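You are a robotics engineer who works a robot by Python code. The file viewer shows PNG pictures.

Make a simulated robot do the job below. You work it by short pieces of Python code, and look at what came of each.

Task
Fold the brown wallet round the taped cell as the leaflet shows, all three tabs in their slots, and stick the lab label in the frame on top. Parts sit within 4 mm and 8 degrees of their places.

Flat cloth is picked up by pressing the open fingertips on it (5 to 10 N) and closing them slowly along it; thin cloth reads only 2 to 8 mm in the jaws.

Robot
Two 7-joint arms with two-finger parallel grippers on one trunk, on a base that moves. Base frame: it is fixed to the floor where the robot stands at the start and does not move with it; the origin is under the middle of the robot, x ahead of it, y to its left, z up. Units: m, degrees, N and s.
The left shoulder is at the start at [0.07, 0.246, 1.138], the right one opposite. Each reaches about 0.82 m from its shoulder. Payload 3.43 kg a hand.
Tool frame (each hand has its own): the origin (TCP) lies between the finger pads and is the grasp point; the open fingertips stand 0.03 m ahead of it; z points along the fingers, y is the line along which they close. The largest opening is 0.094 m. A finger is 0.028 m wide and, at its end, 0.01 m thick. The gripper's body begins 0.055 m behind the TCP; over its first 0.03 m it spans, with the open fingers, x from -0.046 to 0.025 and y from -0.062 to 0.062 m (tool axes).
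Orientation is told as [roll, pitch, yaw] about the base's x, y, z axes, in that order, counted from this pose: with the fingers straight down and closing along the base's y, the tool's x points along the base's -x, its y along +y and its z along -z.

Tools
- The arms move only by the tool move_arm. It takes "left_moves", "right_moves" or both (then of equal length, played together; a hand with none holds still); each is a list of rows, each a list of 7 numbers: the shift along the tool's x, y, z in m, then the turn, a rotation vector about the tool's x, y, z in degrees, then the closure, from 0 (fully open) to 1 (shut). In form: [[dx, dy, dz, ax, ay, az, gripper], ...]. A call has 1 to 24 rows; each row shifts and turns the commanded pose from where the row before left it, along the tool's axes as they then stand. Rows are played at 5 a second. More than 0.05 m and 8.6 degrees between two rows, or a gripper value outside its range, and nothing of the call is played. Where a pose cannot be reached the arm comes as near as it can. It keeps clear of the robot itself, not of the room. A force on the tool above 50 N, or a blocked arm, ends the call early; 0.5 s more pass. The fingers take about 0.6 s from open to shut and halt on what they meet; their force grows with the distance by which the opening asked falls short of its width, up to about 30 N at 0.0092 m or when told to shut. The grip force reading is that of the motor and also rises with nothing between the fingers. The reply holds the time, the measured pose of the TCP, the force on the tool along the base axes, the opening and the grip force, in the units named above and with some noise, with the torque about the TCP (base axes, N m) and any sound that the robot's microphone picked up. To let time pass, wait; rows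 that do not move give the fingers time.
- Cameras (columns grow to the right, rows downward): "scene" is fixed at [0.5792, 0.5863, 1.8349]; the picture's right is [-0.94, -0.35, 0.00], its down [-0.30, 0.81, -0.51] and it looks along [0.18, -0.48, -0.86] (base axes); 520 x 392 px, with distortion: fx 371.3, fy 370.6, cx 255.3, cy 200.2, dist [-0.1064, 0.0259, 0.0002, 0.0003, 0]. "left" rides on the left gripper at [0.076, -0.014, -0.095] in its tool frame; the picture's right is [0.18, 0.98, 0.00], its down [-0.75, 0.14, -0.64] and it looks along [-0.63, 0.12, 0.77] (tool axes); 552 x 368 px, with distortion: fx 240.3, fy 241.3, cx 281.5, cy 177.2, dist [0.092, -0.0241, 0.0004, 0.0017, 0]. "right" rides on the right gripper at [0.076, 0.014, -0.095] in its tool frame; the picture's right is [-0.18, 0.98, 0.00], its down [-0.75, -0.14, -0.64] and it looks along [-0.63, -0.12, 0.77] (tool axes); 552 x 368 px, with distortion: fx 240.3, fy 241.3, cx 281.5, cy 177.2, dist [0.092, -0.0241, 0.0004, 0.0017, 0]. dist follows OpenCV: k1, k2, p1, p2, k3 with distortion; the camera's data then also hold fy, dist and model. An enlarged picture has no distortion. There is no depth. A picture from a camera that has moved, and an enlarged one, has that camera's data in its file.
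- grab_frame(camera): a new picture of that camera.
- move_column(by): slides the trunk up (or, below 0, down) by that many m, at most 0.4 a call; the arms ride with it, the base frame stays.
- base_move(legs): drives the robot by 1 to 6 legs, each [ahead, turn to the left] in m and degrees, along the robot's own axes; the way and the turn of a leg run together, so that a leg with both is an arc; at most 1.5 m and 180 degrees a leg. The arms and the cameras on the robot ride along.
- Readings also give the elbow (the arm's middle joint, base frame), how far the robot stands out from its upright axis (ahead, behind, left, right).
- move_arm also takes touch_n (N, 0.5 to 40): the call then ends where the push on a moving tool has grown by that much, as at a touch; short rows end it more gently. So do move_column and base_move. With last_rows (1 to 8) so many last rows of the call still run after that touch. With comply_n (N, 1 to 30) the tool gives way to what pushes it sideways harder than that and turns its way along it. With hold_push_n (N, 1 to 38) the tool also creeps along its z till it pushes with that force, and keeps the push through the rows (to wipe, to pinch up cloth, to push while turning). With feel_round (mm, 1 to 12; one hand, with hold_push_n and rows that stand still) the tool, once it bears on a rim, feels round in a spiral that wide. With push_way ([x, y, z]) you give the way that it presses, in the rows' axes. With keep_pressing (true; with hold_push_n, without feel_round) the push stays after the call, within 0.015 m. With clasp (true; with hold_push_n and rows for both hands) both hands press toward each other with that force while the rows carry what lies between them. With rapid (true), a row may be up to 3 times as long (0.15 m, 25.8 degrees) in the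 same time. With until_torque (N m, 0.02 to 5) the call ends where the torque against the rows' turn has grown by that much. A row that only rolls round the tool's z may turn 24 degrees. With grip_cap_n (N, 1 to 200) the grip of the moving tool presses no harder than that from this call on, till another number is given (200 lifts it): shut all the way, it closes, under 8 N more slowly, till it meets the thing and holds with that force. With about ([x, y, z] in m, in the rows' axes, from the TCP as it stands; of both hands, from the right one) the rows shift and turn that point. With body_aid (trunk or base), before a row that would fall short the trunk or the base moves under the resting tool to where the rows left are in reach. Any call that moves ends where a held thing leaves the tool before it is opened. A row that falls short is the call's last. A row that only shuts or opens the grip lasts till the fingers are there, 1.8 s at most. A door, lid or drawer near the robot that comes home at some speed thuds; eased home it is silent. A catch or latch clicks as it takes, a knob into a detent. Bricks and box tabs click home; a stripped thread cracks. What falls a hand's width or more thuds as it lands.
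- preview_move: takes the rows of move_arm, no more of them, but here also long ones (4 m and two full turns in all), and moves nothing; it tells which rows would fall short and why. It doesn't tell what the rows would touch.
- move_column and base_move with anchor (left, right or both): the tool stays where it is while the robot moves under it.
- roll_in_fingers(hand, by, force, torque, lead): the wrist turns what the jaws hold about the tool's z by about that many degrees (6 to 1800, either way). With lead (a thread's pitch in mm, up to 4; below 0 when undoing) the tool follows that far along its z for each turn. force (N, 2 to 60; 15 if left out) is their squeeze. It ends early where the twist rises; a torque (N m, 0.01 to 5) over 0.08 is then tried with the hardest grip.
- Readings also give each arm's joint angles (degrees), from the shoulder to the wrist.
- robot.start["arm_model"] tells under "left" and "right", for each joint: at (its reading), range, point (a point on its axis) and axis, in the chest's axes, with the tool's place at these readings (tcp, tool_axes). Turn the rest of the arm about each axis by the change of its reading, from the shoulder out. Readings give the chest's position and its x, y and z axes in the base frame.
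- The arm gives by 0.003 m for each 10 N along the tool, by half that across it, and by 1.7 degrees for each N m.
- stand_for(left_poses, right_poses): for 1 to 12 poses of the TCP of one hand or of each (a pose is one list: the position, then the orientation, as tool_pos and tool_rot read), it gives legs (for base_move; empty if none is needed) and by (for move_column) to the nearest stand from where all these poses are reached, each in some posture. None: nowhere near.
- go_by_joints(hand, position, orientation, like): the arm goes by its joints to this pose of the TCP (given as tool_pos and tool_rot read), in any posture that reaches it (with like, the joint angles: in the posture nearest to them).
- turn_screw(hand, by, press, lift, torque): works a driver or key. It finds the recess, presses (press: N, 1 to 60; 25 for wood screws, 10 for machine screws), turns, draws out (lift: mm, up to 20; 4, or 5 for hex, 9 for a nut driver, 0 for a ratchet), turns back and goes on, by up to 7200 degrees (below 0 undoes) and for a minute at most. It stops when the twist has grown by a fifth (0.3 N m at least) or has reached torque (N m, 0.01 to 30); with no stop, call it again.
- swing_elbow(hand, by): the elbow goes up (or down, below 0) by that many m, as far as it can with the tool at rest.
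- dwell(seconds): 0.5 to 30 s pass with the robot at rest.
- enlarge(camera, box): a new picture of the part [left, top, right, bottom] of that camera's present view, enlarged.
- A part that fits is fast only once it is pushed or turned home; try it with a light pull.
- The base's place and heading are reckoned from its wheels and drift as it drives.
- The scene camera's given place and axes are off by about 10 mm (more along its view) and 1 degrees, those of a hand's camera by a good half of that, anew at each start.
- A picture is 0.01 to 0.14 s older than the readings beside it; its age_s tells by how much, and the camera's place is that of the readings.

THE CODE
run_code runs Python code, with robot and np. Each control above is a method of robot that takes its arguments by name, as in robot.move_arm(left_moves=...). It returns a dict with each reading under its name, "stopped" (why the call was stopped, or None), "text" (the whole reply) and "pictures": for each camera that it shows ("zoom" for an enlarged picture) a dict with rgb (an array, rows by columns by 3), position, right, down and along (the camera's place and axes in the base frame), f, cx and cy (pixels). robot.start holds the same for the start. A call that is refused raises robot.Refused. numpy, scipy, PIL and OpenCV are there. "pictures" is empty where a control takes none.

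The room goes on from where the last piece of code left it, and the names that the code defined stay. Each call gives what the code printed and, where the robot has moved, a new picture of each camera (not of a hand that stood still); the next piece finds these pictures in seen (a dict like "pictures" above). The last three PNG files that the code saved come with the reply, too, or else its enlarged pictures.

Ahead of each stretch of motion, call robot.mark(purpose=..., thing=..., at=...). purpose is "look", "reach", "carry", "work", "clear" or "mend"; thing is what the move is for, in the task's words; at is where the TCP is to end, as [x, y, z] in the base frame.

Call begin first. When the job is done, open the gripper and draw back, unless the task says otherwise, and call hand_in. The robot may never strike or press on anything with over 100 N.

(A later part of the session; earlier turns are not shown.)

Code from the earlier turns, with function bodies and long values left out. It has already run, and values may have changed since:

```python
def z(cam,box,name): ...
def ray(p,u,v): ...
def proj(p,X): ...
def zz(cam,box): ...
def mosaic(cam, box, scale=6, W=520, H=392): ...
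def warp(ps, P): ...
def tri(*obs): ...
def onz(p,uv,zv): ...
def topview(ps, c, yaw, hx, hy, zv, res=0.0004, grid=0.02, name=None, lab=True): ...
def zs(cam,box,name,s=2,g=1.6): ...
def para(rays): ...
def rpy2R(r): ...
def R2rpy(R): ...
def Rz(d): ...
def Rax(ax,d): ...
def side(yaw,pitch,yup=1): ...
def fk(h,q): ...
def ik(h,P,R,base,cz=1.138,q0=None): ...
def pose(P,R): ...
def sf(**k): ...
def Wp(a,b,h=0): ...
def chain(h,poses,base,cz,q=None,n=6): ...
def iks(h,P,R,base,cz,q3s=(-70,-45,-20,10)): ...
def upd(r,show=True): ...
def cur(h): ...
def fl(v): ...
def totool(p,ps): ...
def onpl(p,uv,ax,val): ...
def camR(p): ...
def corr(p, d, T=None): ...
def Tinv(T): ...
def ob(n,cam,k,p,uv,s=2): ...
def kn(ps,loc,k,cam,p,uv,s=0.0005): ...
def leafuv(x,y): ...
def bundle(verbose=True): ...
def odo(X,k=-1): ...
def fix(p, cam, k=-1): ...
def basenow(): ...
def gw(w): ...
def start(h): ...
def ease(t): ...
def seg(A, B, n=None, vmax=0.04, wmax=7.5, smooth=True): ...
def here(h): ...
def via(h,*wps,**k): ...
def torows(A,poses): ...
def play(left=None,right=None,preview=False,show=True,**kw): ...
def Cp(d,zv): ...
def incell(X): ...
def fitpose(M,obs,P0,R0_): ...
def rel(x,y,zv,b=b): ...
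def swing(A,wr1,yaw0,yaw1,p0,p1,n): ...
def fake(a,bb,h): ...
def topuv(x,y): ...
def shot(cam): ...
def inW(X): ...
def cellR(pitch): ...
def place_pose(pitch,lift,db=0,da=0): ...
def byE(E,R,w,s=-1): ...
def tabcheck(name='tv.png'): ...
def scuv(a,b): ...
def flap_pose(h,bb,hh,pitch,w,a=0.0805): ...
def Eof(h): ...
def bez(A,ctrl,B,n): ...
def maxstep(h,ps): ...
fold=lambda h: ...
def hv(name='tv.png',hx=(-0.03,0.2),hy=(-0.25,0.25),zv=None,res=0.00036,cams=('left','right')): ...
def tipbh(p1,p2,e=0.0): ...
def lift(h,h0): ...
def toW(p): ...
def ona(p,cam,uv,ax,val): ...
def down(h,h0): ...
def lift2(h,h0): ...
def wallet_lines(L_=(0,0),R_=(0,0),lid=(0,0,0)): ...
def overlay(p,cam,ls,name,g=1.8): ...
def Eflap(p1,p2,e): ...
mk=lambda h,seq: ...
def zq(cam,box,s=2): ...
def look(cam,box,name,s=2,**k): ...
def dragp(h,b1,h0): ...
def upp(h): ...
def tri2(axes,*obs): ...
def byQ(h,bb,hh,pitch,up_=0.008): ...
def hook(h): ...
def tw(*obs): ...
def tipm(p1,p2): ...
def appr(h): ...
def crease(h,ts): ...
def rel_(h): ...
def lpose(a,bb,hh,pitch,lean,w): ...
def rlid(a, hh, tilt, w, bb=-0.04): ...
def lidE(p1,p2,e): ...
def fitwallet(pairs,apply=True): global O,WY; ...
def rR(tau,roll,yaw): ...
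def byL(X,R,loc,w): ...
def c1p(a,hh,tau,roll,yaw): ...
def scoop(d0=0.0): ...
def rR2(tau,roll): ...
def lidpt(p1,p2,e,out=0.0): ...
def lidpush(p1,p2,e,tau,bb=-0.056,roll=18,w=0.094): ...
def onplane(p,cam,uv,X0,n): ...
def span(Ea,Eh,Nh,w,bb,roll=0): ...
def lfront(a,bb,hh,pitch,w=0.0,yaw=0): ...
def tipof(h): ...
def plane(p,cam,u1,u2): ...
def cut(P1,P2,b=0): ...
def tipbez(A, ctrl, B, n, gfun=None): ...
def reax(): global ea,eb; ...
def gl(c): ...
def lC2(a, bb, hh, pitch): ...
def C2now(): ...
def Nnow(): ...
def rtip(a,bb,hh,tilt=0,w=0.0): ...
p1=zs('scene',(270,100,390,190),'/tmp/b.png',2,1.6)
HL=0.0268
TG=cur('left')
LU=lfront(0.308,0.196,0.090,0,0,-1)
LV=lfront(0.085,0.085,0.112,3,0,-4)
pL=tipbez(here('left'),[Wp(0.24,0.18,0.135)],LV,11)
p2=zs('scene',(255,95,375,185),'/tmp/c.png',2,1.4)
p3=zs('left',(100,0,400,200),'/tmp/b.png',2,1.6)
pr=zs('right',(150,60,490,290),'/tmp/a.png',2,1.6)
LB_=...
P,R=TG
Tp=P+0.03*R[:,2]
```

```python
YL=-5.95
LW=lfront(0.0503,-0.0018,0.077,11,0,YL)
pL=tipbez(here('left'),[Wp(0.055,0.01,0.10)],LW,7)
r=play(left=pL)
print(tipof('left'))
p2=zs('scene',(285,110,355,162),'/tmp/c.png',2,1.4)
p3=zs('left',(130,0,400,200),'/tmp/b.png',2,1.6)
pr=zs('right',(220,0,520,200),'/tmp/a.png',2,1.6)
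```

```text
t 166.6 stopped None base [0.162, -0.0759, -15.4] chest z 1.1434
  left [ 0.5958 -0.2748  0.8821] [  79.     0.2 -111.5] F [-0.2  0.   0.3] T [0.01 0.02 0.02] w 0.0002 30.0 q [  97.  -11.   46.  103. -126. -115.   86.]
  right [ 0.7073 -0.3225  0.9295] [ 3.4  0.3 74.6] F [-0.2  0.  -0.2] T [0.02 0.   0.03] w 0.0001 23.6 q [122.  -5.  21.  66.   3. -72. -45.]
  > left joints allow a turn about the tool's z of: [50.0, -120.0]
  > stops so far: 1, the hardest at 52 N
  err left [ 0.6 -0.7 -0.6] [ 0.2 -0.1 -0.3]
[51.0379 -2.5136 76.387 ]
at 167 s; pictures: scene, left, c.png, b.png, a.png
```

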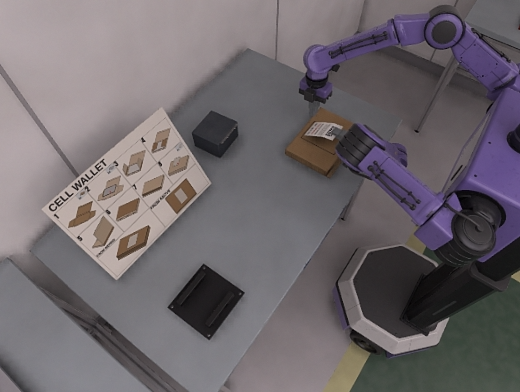

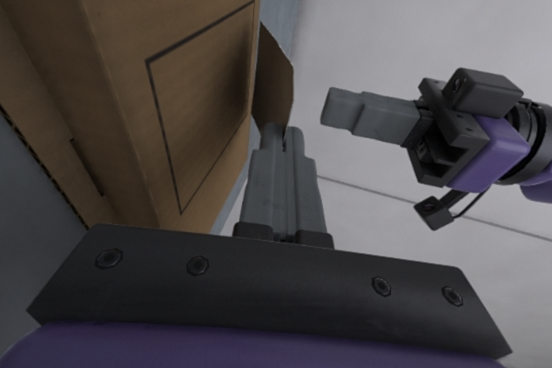

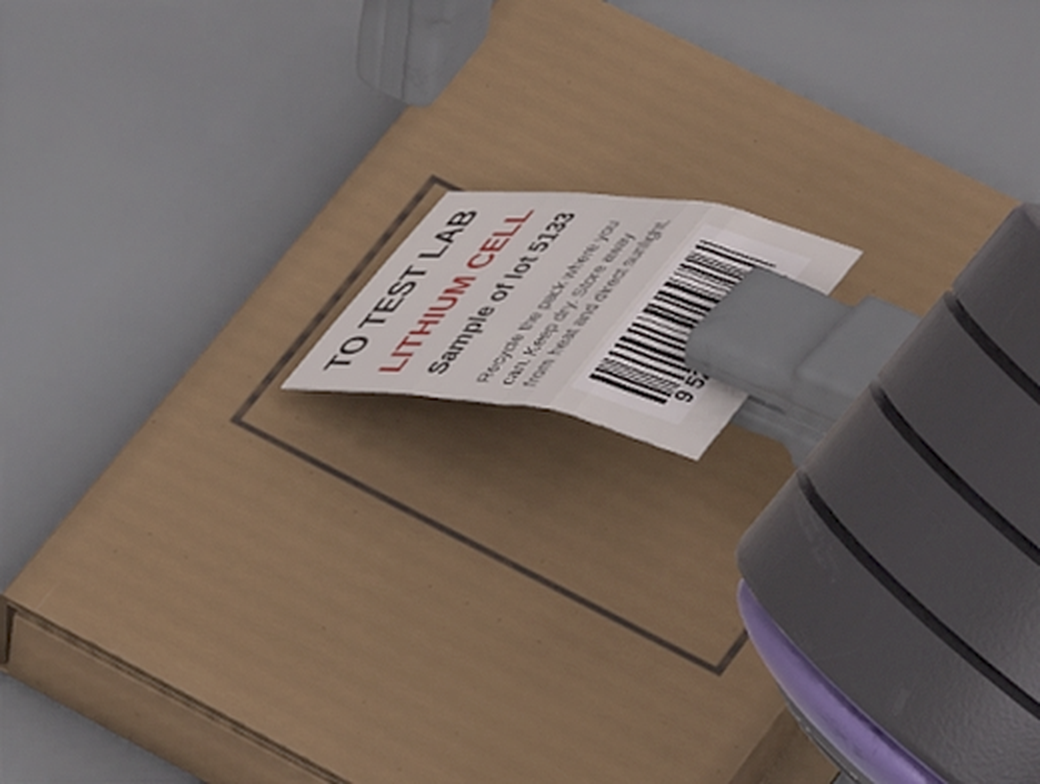

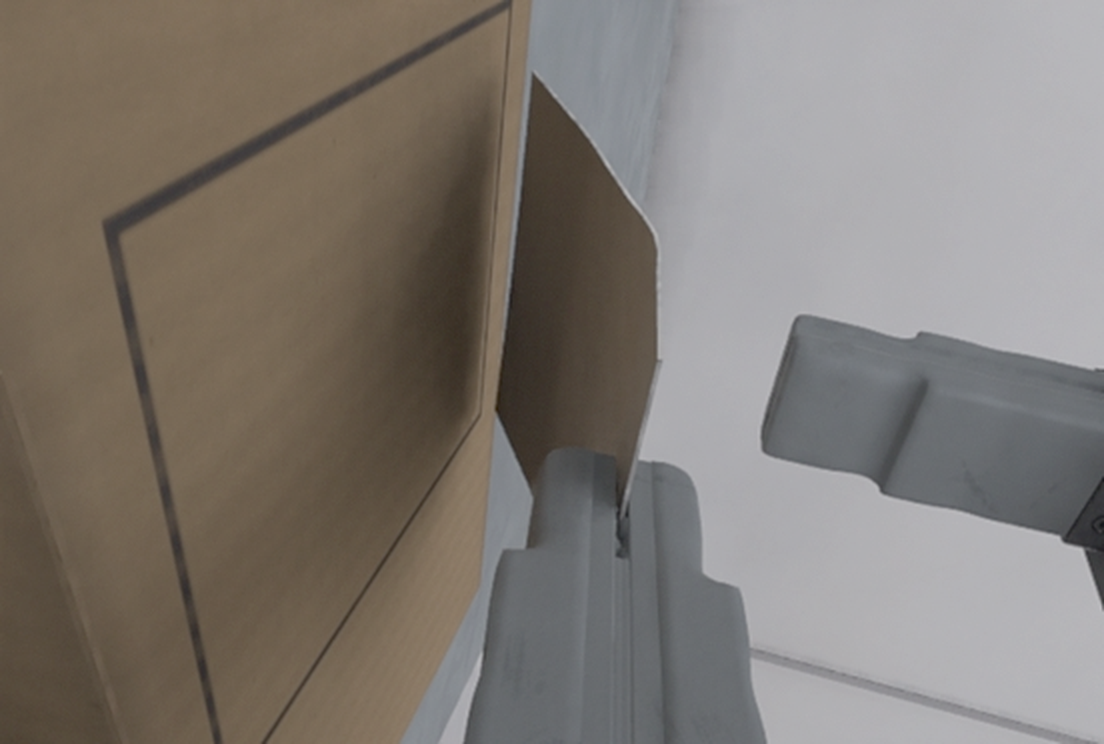

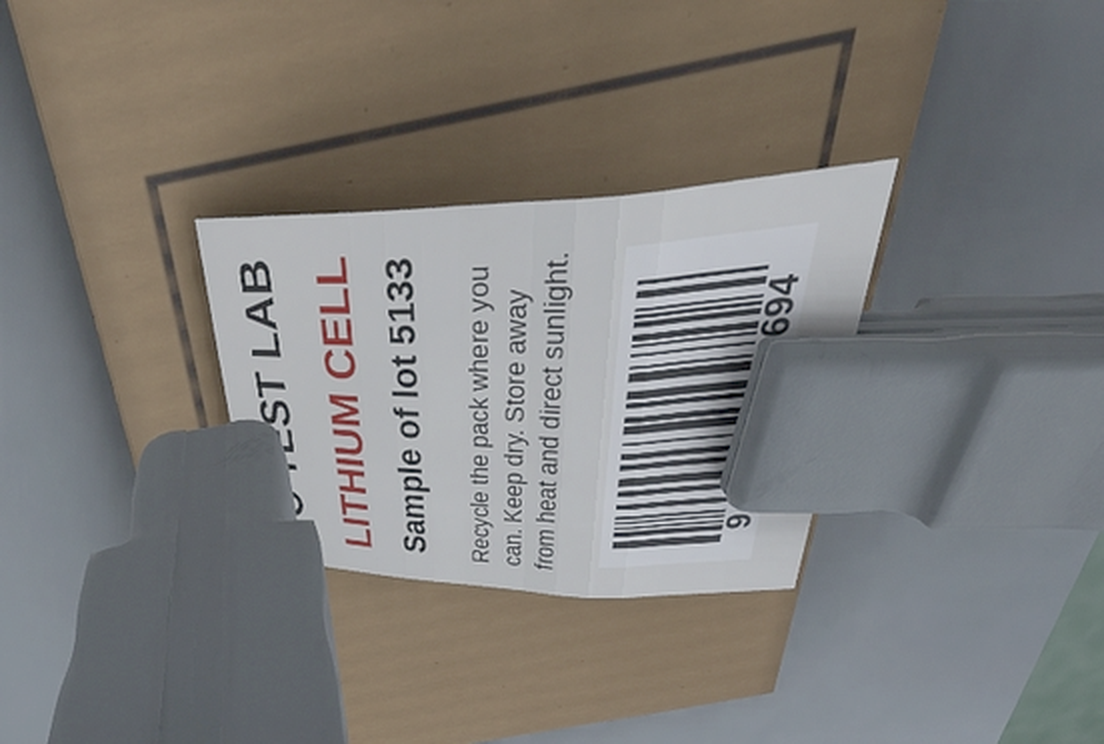

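```python
print('frame FR S+R',tw((p2,'scene',(435,179)),(pr,'right',(152,181))),' label FR',tw((p2,'scene',(447,191)),(pr,'right',(196,219))))
print('frame FL S+L',tw((p2,'scene',(236,421)),(p3,'left',(510,3))),' label FL',tw((p2,'scene',(281,389)),(p3,'left',(533,72))))
print('frame FR S+L',tw((p2,'scene',(435,179)),(p3,'left',(481,416))),' label FR',tw((p2,'scene',(447,191)),(p3,'left',(496,410))))
print('frame NL S+L',tw((p2,'scene',(720,671)),(p3,'left',(111,229))),' label NL',tw((p2,'scene',(697,461)),(p3,'left',(661,361))),tw((p2,'scene',(697,461)),(pr,'right',(795,587))))
print('frame NR R',ona(pr,'right',(848,36),2,0.026).round(1),' label NR',tw((p2,'scene',(862,252)),(pr,'right',(898,158))))
```

```text
frame FR S+R (array([145.4, -48.1,  27.1]), array([0.9, 0.9]))  label FR (array([138.8, -41.4,  33. ]), array([0.7, 0.7]))
frame FL S+L (array([145.6,  42.7,  26.6]), array([0.3, 0.3]))  label FL (array([139.3,  33.9,  33.8]), array([0.4, 0.4]))
frame FR S+L (array([144.6, -48.7,  26.8]), array([0.1, 0.1]))  label FR (array([138.3, -41.9,  32.4]), array([0.1, 0.1]))
frame NL S+L (array([15.4, 45.5, 27.7]), array([0.2, 0.2]))  label NL (array([36.2, 35.8, 78.4]), array([0.1, 0.1])) (array([37.3, 35.3, 77.3]), array([1., 1.]))
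frame NR R [ 18.6 -46.5  26. ]  label NR (array([ 36. , -40.5,  75.7]), array([1.2, 1.2]))
at 167 s; pictures: none, as the robot has not moved
```

```python
def lay(hh):
    d=min(hh-31.8,39.0);a_=137.6-np.sqrt(76**2-d**2)-22.1
    return lfront(a_/1000,-0.0008,hh/1000,11,0,YL)
pL=[lay(h_) for h_ in (73,68,61,54,48,43.5,41)]
pL[-1]=lfront(0.0403,-0.0008,0.041,11,0,YL)
RA=here('right');RB=rtip(0.1165,-0.0015,0.042,0)
pR=[RA]*1+seg(RA,RB,6)
r=play(left=pL,right=pR)
print(tipof('left'),tipof('right'))
p2=zs('scene',(285,110,355,162),'/tmp/c.png',2,1.4)
p3=zs('left',(130,0,400,200),'/tmp/b.png',2,1.6)
pr=zs('right',(170,0,552,240),'/tmp/a.png',2,1.6)
```

```text
t 168.5 stopped None base [0.162, -0.0759, -15.4] chest z 1.1432
  left [ 0.5875 -0.2708  0.8459] [  79.     0.1 -111.3] F [-0.2  0.2 -1.1] T [ 0.04 -0.01  0.04] w 0.0002 30.3 q [  90.  -11.   45.   99. -129. -117.   86.]
  right [ 0.6887 -0.304   0.8718] [ 0.   0.1 74.5] F [ 0.3 -0.3 -0.3] T [-0.02  0.01  0.  ] w 0.0001 23.6 q [120.  -7.  20.  74.  -3. -56. -46.]
  > left joints allow a turn about the tool's z of: [60.0, -110.0]
  > right joints allow a turn about the tool's z of: [80.0, -160.0]
  > stops so far: 1, the hardest at 52 N
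  err left [ 1.7 -0.3 -0.8] [ 0.1 -0.  -0.1]
  err right [ 2.1 -2.2 -0.2] [-0.1  0.  -0.3]
[41.9894 -0.7374 40.187 ] [119.0704  -3.175   41.8113]
at 169 s; pictures: scene, right, left, c.png, b.png, a.png
```

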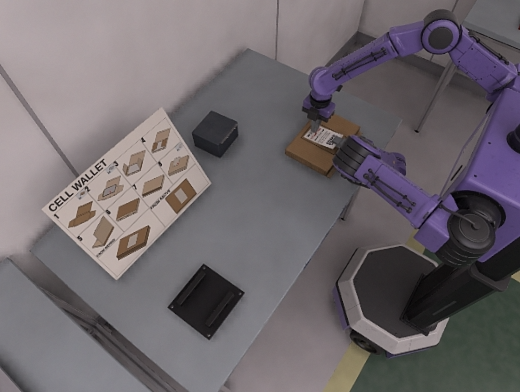

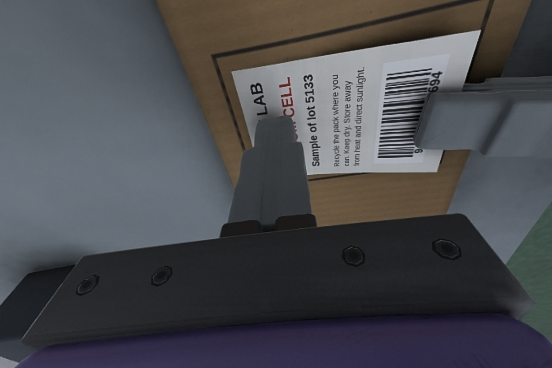

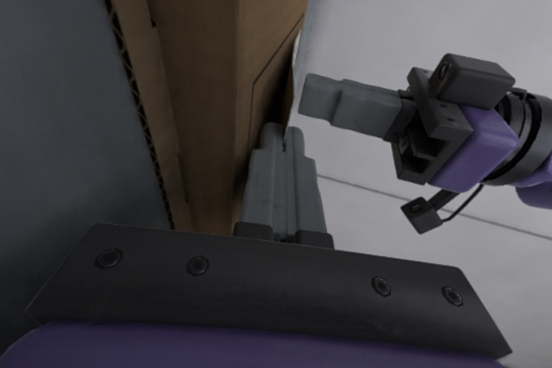

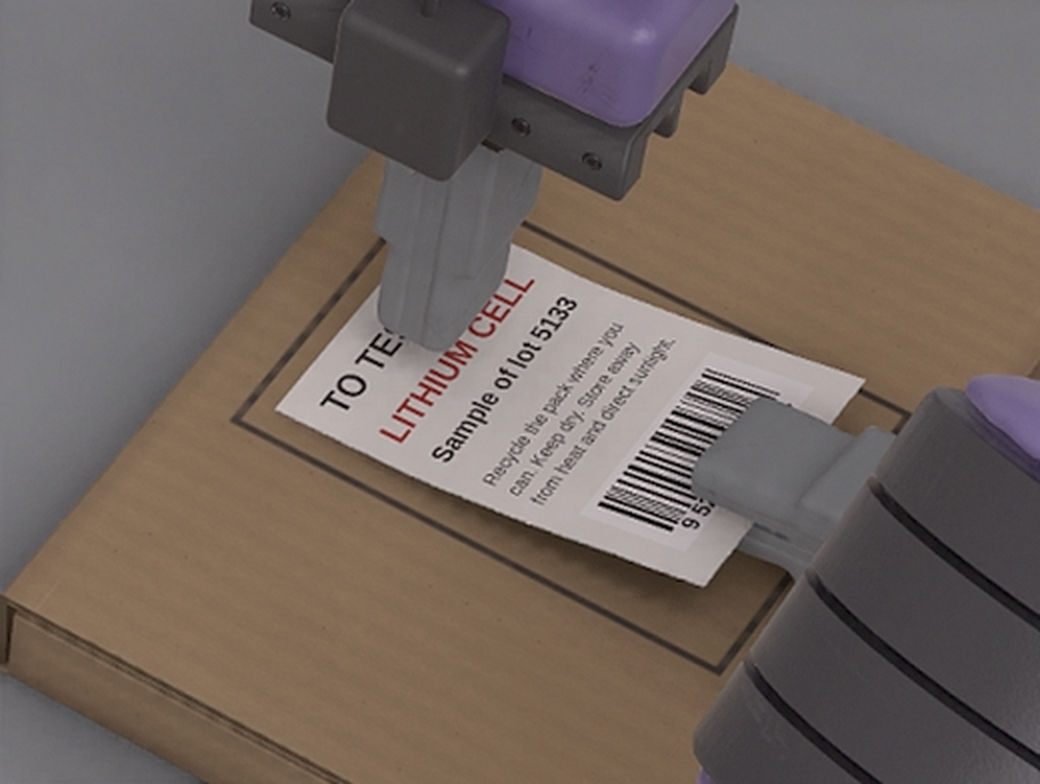

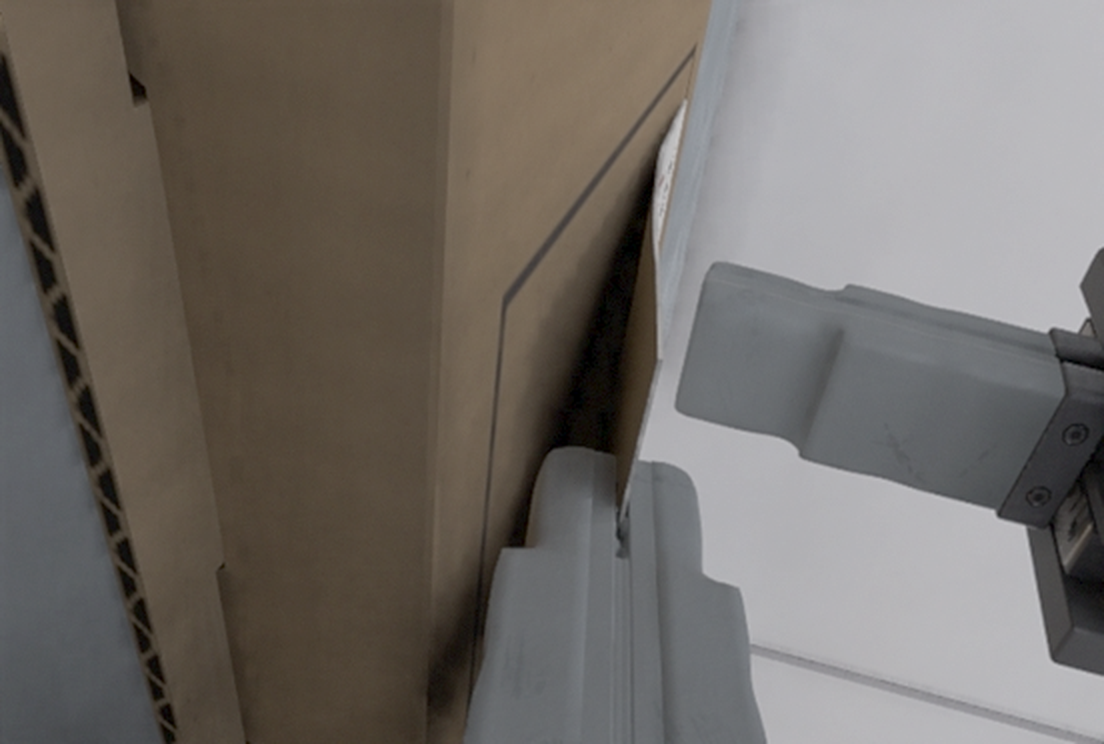

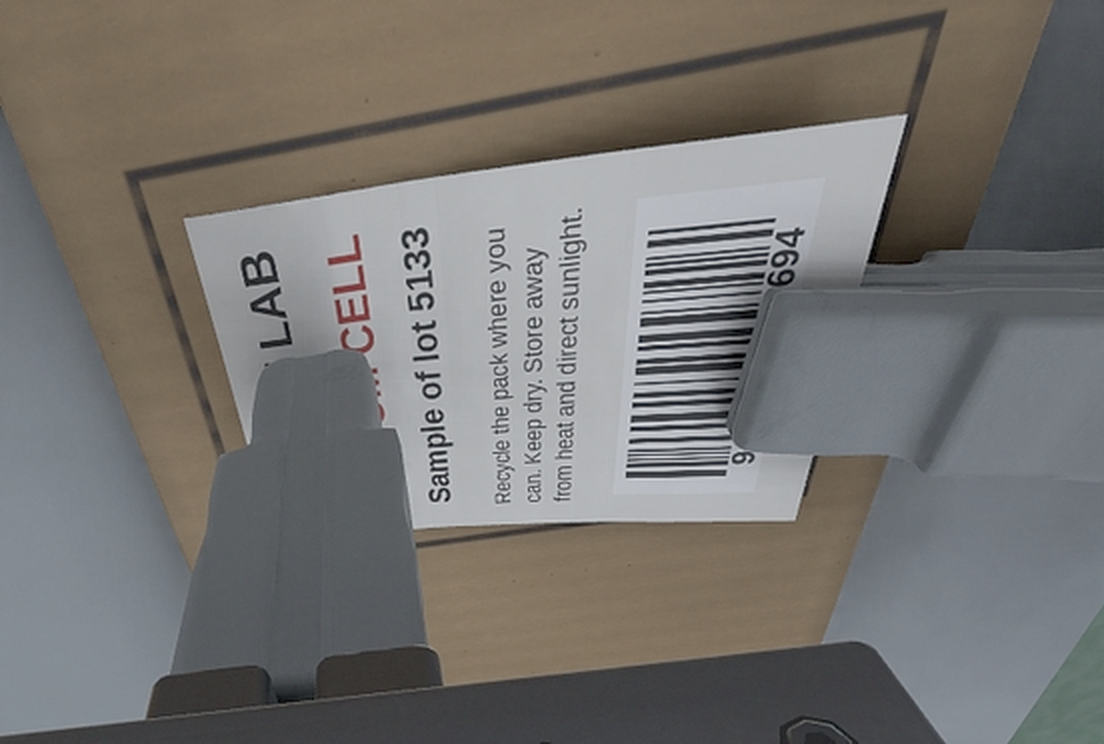

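```python
fFL=ona(p2,'scene',(236,421),2,0.0268);lFL=ona(p2,'scene',(275,408),2,0.0275)
fFR=ona(pr,'right',(131,177),2,0.0268);lFR=ona(pr,'right',(185,218),2,0.0275)
print(fFL,lFL,(lFL-fFL).round(1));print(fFR,lFR,(lFR-fFR).round(1))
print('NR',tw((p2,'scene',(866,379)),(pr,'right',(907,114))),'NL',tw((p2,'scene',(705,587)),(pr,'right',(795,520))),'frame NR',ona(pr,'right',(938,19),2,0.0265))
off=((lFL-fFL)+(lFR-fFR))/2-[-6.6,0,0];print('offset',off.round(1))
if np.hypot(*off[:2])<1.6:
    RB=rtip(0.1165,-0.0015,0.029,0);RC=rtip(0.1165,-0.0015,0.0225,0)
    robot.mark(purpose='work',thing='lab label (press it on)',at=fl(RC[0]))
    r=play(right=seg(here('right'),RB,3,smooth=False)+seg(RB,RC,3,smooth=False)+[RC],touch_n=18)
    print(tipof('left'),tipof('right'))
    p3=zs('left',(130,0,400,200),'/tmp/b.png',2,1.6)
```

```text
[145.451   43.2929  26.8   ] [139.6206  35.301   27.5   ] [-5.8 -8.   0.7]
[145.7544 -47.1145  26.8   ] [138.5456 -39.1471  27.5   ] [-7.2  8.   0.7]
NR (array([ 25.8, -37.9,  41. ]), array([0.9, 0.9])) NL (array([26.9, 38.1, 42.7]), array([0.7, 0.7])) frame NR [ 16.5864 -46.0373  26.5   ]
offset [ 0.1 -0.   0.7]
t 170.1 stopped None base [0.162, -0.0759, -15.4] chest z 1.1423
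  left [ 0.5877 -0.2707  0.8463] [  79.    -0.4 -111.2] F [ 2.8 -1.7 -0.9] T [-0.32  0.11 -0.01] w 0.0002 30.1 q [  90.  -11.   45.   99. -130. -117.   87.]
  right [ 0.6889 -0.3036  0.8578] [-0.1 -0.1 74.6] F [-0.1  0.6 13.3] T [0.17 0.   0.03] w 0.0001 23.3 q [119.  -7.  19.  74.  -4. -55. -47.]
  > right joints allow a turn about the tool's z of: [90.0, -160.0]
  > stops so far: 1, the hardest at 52 N
  err right [ 2.3 -1.8  5.3] [ 0.1 -0.1 -0.2]
[42.1564 -0.5871 40.5871] [119.2113  -2.632   27.8114]
at 170 s; pictures: scene, right, b.png
```

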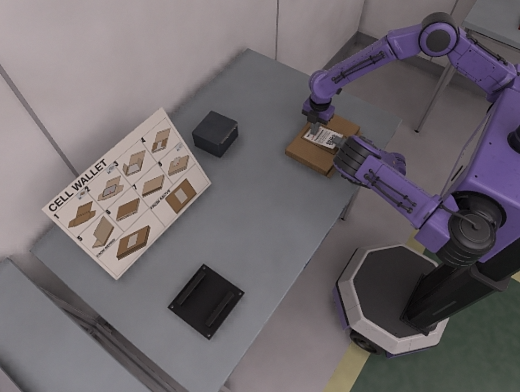

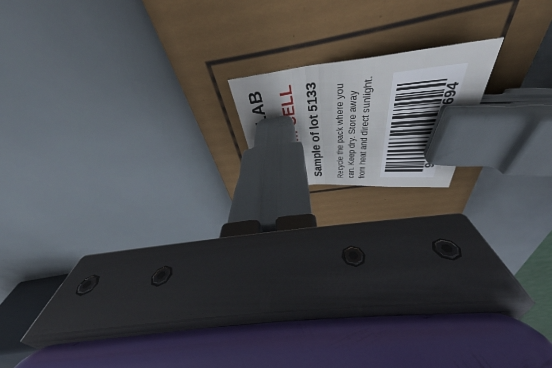

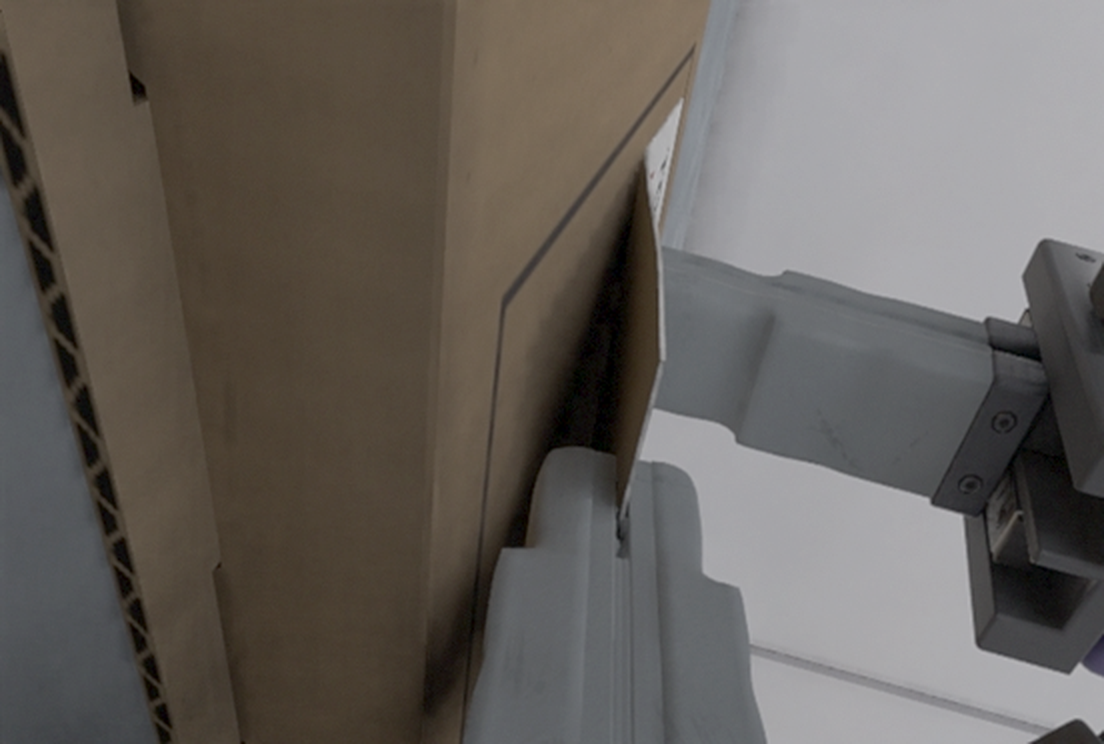

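```python
La=lfront(0.0403,-0.0008,0.0435,11,0.010,YL);Lb=lfront(0.028,0.0005,0.046,11,0.010,YL);Lc=lfront(0.008,0.003,0.051,11,0.010,YL)
LZ=lfront(-0.075,0.22,0.14,28,0.094,-25)
pL=[La,Lb,Lc]+tipbez(Lc,[Wp(-0.04,0.02,0.12)],LZ,10,lambda t:gw(0.010+0.084*np.clip((t-0.3)/0.5,0,1)))
rr=play(left=pL,preview=True);print(maxstep('left',pL))
if 'every row' in rr['text']:
    robot.mark(purpose='clear',thing='lab label',at=fl(LZ[0]))
    r=play(left=pL)
    print(tipof('left'),tipof('right'))
    p2=zs('scene',(275,105,375,180),'/tmp/c.png',2,1.4)
    p3=zs('left',(0,0,552,368),'/tmp/b.png',2,1.6)
    pr=zs('right',(170,0,552,240),'/tmp/a.png',2,1.6)
```

```text
13 rows: left hand would fall short: row 10, 11, 12, 13 (row 10: joint 4 at its end (1 is at the shoulder); short by 0.029 m and 2.0 degrees; the last pose is in reach with the trunk moved by -0.35 m; with body_aid the robot looks for a place from which the rows are in reach)
(np.float64(0.037), np.float64(3.2))
at 170 s; pictures: scene
```

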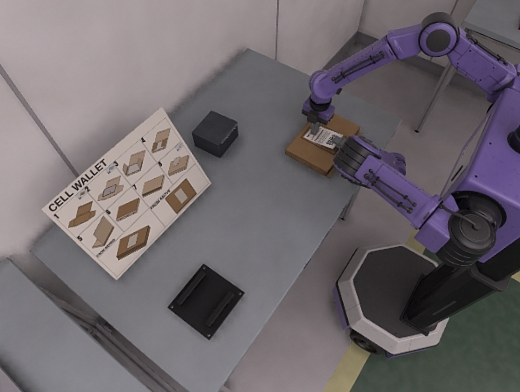

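```python
LZ=lfront(0.03,0.25,0.12,45,0.094,-8)
pL=[La,Lb,Lc]+tipbez(Lc,[Wp(-0.03,0.03,0.11)],LZ,10,lambda t:gw(0.010+0.084*np.clip((t-0.3)/0.5,0,1)))
rr=play(left=pL,preview=True);print(maxstep('left',pL))
if 'every row' in rr['text']:
    robot.mark(purpose='clear',thing='lab label',at=fl(LZ[0]))
    r=play(left=pL)
    print(tipof('left'),tipof('right'))
    p2=zs('scene',(275,105,375,180),'/tmp/c.png',2,1.4)
    p3=zs('left',(0,0,552,368),'/tmp/b.png',2,1.6)
    pr=zs('right',(170,0,552,240),'/tmp/a.png',2,1.6)
```

```text
13 rows: every row is in reach
(np.float64(0.04), np.float64(4.2))
t 174.1 stopped None base [0.162, -0.0759, -15.4] chest z 1.1423
  left [ 0.6496 -0.0292  0.9412] [  45.1   -0.1 -113.4] F [-0.5 -0.4 -0.6] T [-0.02 -0.02  0.01] w 0.0936 0.1 q [ 132.   51.   34.  140. -128.  -62.   28.]
  right [ 0.6888 -0.3035  0.8577] [-0.2  0.  74.6] F [-0.2 -0.3 13. ] T [0.07 0.02 0.04] w 0.0001 23.2 q [119.  -8.  19.  74.  -4. -55. -47.]
  > left joints allow a turn about the tool's z of: [260.0, -160.0]
  > stops so far: 1, the hardest at 52 N
  err left [-0.  -1.2 -0. ] [-0.1 -0.1 -0.2]
[ 30.3153 248.7444 120.0352] [119.1408  -2.6143  27.7115]
at 174 s; pictures: scene, left, c.png, b.png, a.png
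```

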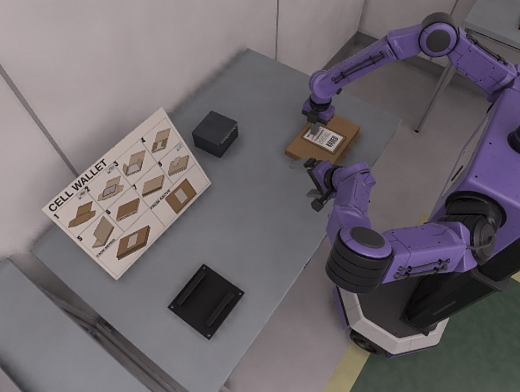

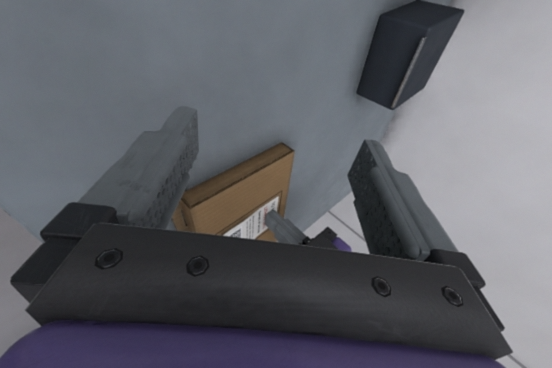

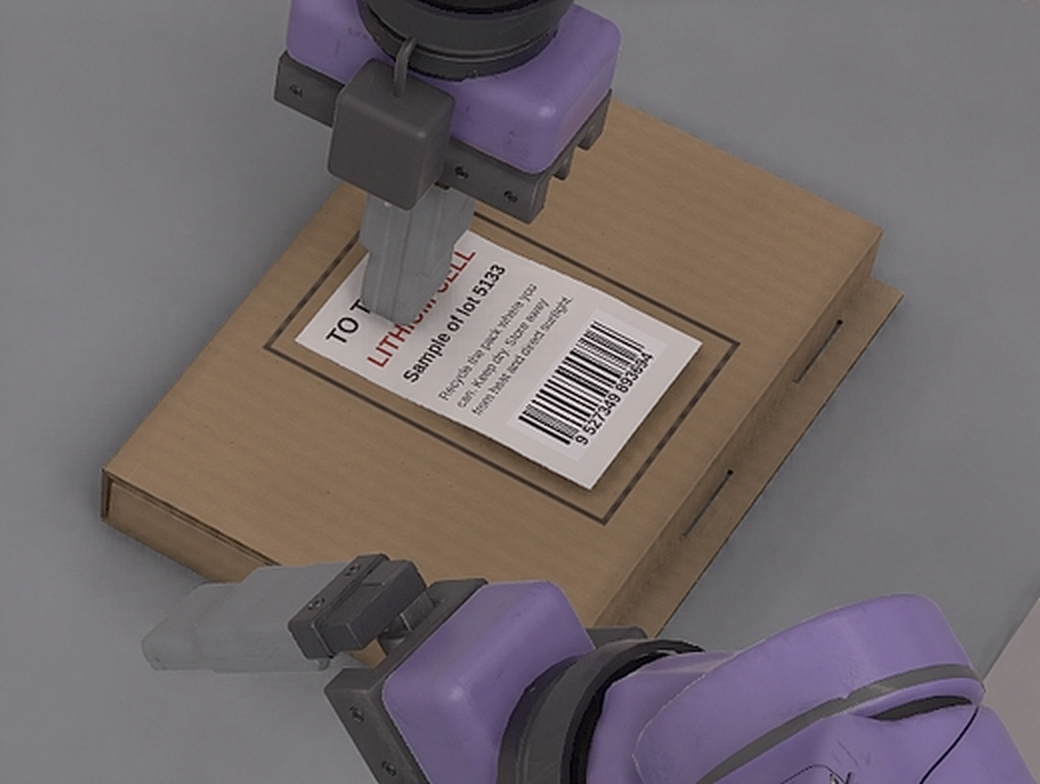

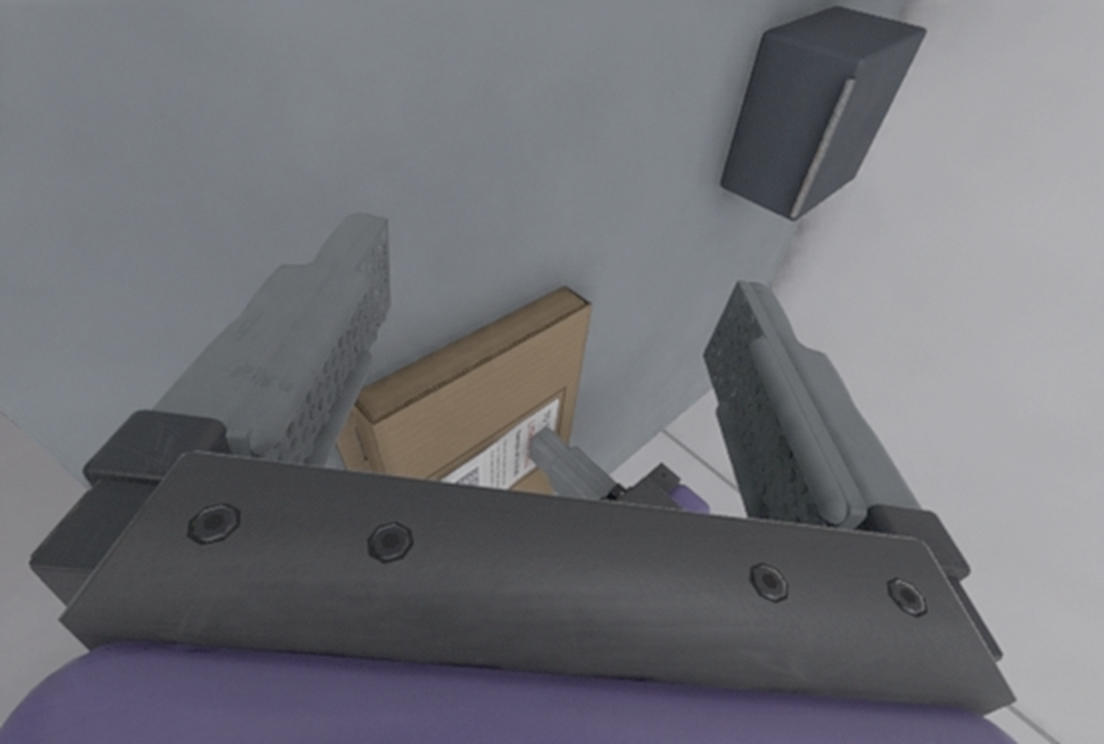

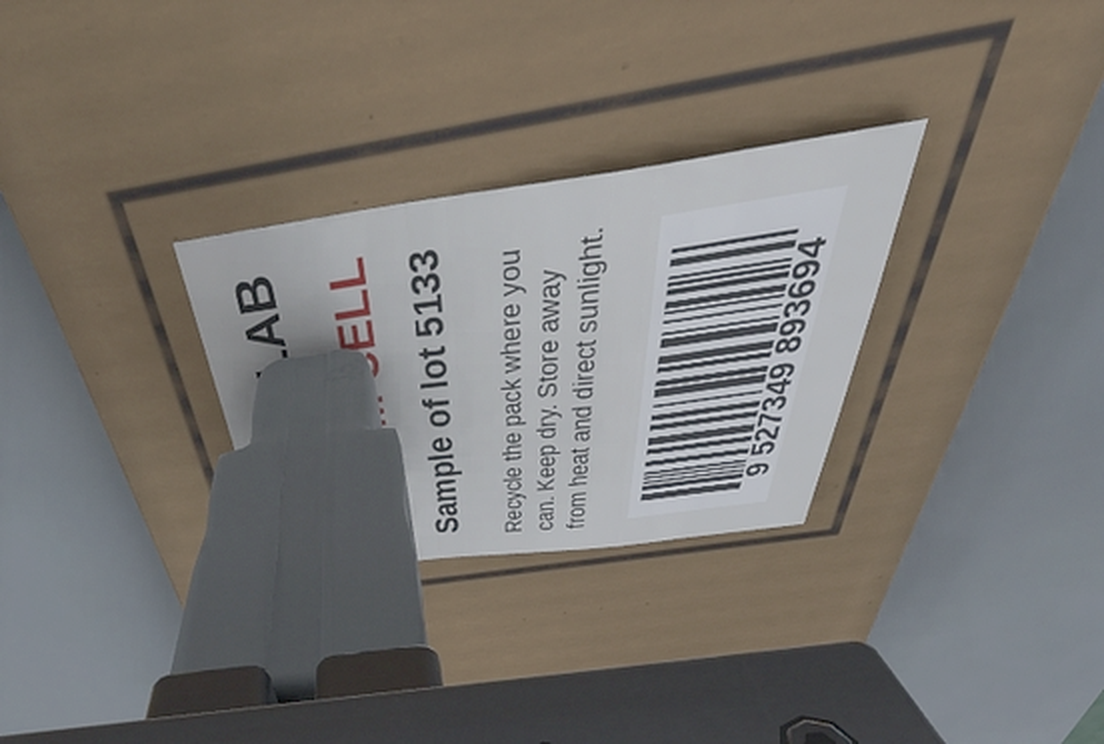

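```python
def dab(a0,b0,a1,b1,hold=2,top=0.037):
    f=lambda t,h_:rtip(a0+(a1-a0)*t,b0+(b1-b0)*t,h_,0)
    return [f(0,0.031),f(0.3,top),f(0.8,top),f(1,0.032),f(1,0.027),f(1,0.022)]+[f(1,0.022)]*hold
pR=dab(0.1165,-0.0015,0.079,-0.001)+dab(0.079,-0.001,0.041,0.0)
robot.mark(purpose='work',thing='lab label (press it on)',at=fl(pR[-1][0]))
r=play(right=pR)
print(tipof('right'))
p2=zs('scene',(285,110,355,162),'/tmp/c.png',2,1.4)
p3=zs('left',(200,170,310,250),'/tmp/b.png',2,1.6)
pr=zs('right',(0,0,420,280),'/tmp/a.png',2,1.6)
```

```text
t 177.4 stopped None base [0.162, -0.0759, -15.4] chest z 1.1425
  left [ 0.6496 -0.029   0.9409] [  45.1   -0.1 -113.4] F [0.9 0.6 0.4] T [ 0.02 -0.02 -0.01] w 0.0936 0.1 q [ 131.   51.   34.  140. -128.  -62.   28.]
  right [ 0.6141 -0.2821  0.857 ] [-0.3  0.1 74.6] F [-1.2 -0.9 17.3] T [ 0.09  0.   -0.03] w 0.0001 23.9 q [129.  -8.  20.  95.  -7. -42. -45.]
  > right joints allow a turn about the tool's z of: [50.0, -170.0]
  > stops so far: 1, the hardest at 52 N
  err right [-0.1 -1.6  5. ] [-0.2 -0.3 -0.2]
[41.4954 -1.6014 27.0117]
at 177 s; pictures: scene, right, c.png, b.png, a.png
```

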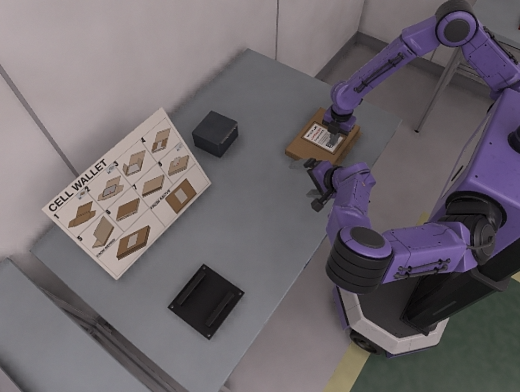

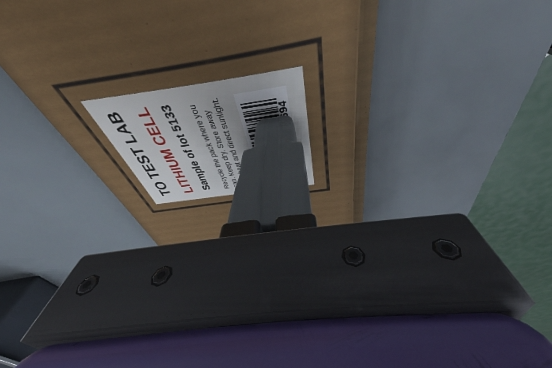

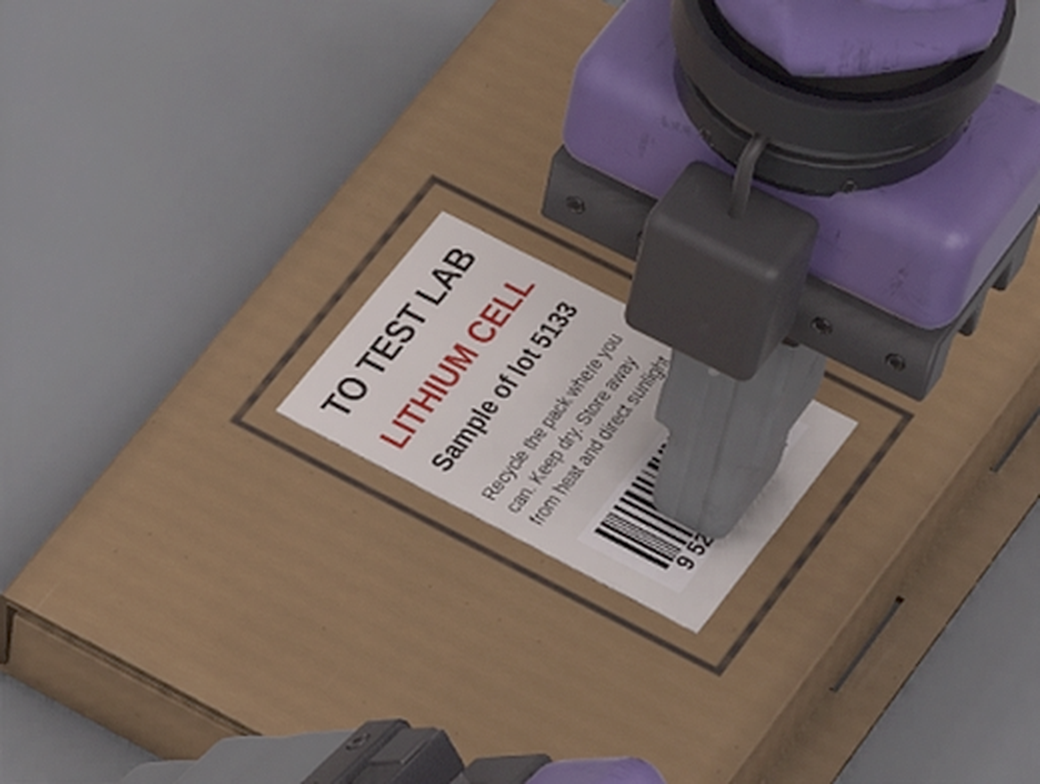

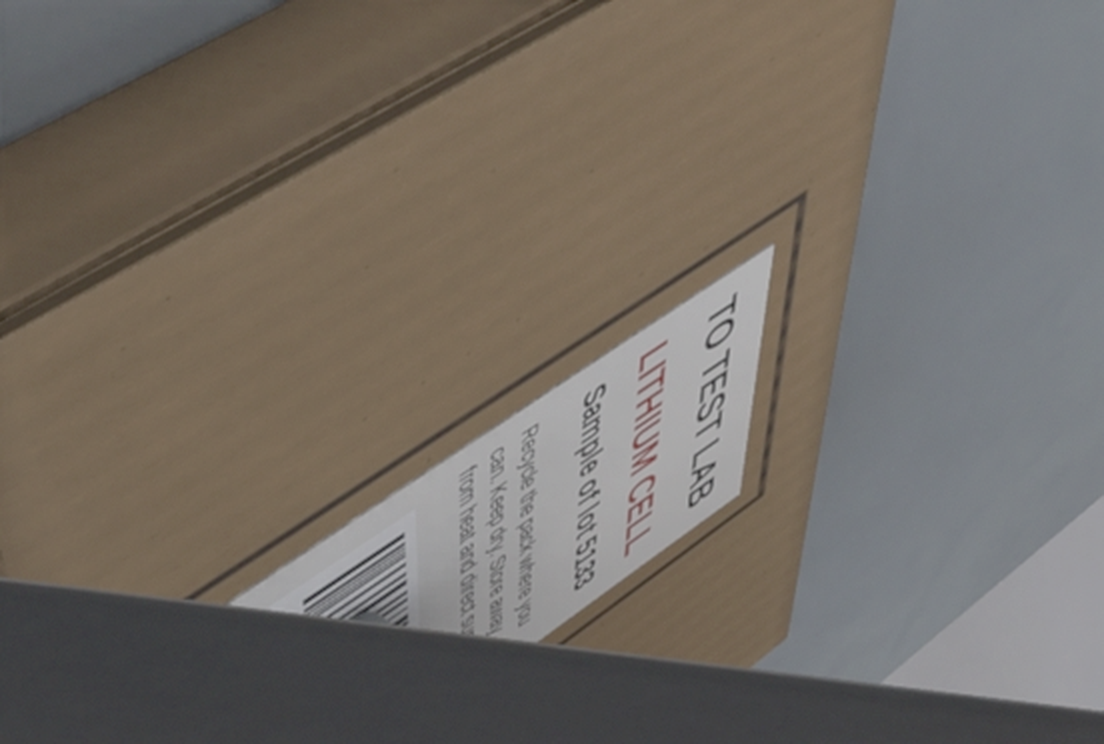

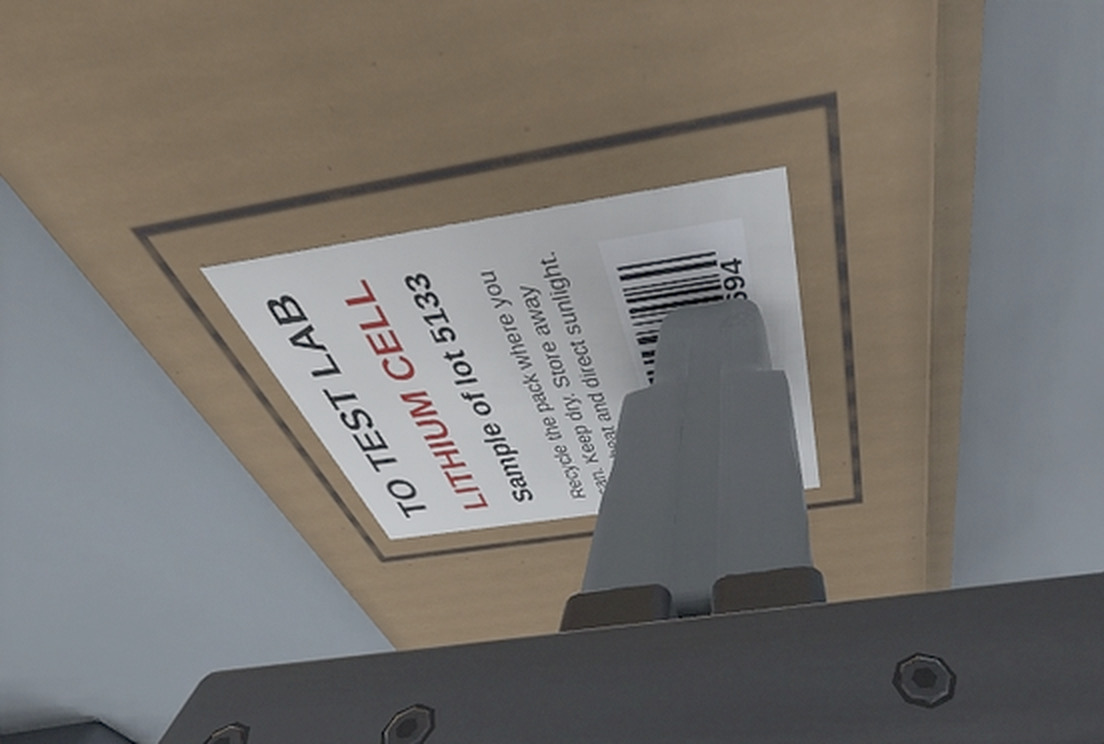

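```python
RA=here('right');R1=rtip(0.041,0,0.034,0)
RZ=rtip(0.03,-0.21,0.12,0,0.094)
pR=[R1]+tipbez(R1,[Wp(0.04,-0.02,0.12)],RZ,9,lambda t:gw(0.094*np.clip((t-0.2)/0.5,0,1)))
rr=play(right=pR,preview=True);print(maxstep('right',pR))
if 'every row' in rr['text']:
    robot.mark(purpose='clear',thing='wallet with the lab label',at=fl(RZ[0]))
    r=play(right=pR)
    p2=zs('scene',(278,103,368,171),'/tmp/c.png',2,1.4)
    p3=zs('left',(160,135,310,250),'/tmp/b.png',2,1.8)
    pr=zs('right',(130,90,370,250),'/tmp/a.png',2,1.8)
```

```text
10 rows: every row is in reach
(np.float64(0.037), np.float64(0.0))
t 180.7 stopped None base [0.162, -0.0759, -15.4] chest z 1.1417
  left [ 0.6524 -0.0289  0.9387] [  45.    -0.2 -113.4] F [ 0.5  0.4 -0.3] T [-0.02  0.    0.01] w 0.0936 0.0 q [ 131.   51.   34.  140. -128.  -62.   28.]
  right [ 0.5505 -0.4812  0.9499] [ 0.2  0.2 74.6] F [ 0.6  0.3 -0.4] T [-0.03  0.    0.02] w 0.0935 0.1 q [149.  19.   5. 108. -14. -51. -62.]
  > right joints allow a turn about the tool's z of: [170.0, -150.0]
  > stops so far: 1, the hardest at 52 N
  err right [ 2.  -0.9 -0.1] [-0.1  0.2 -0.2]
at 181 s; pictures: scene, right, c.png, b.png, a.png
```

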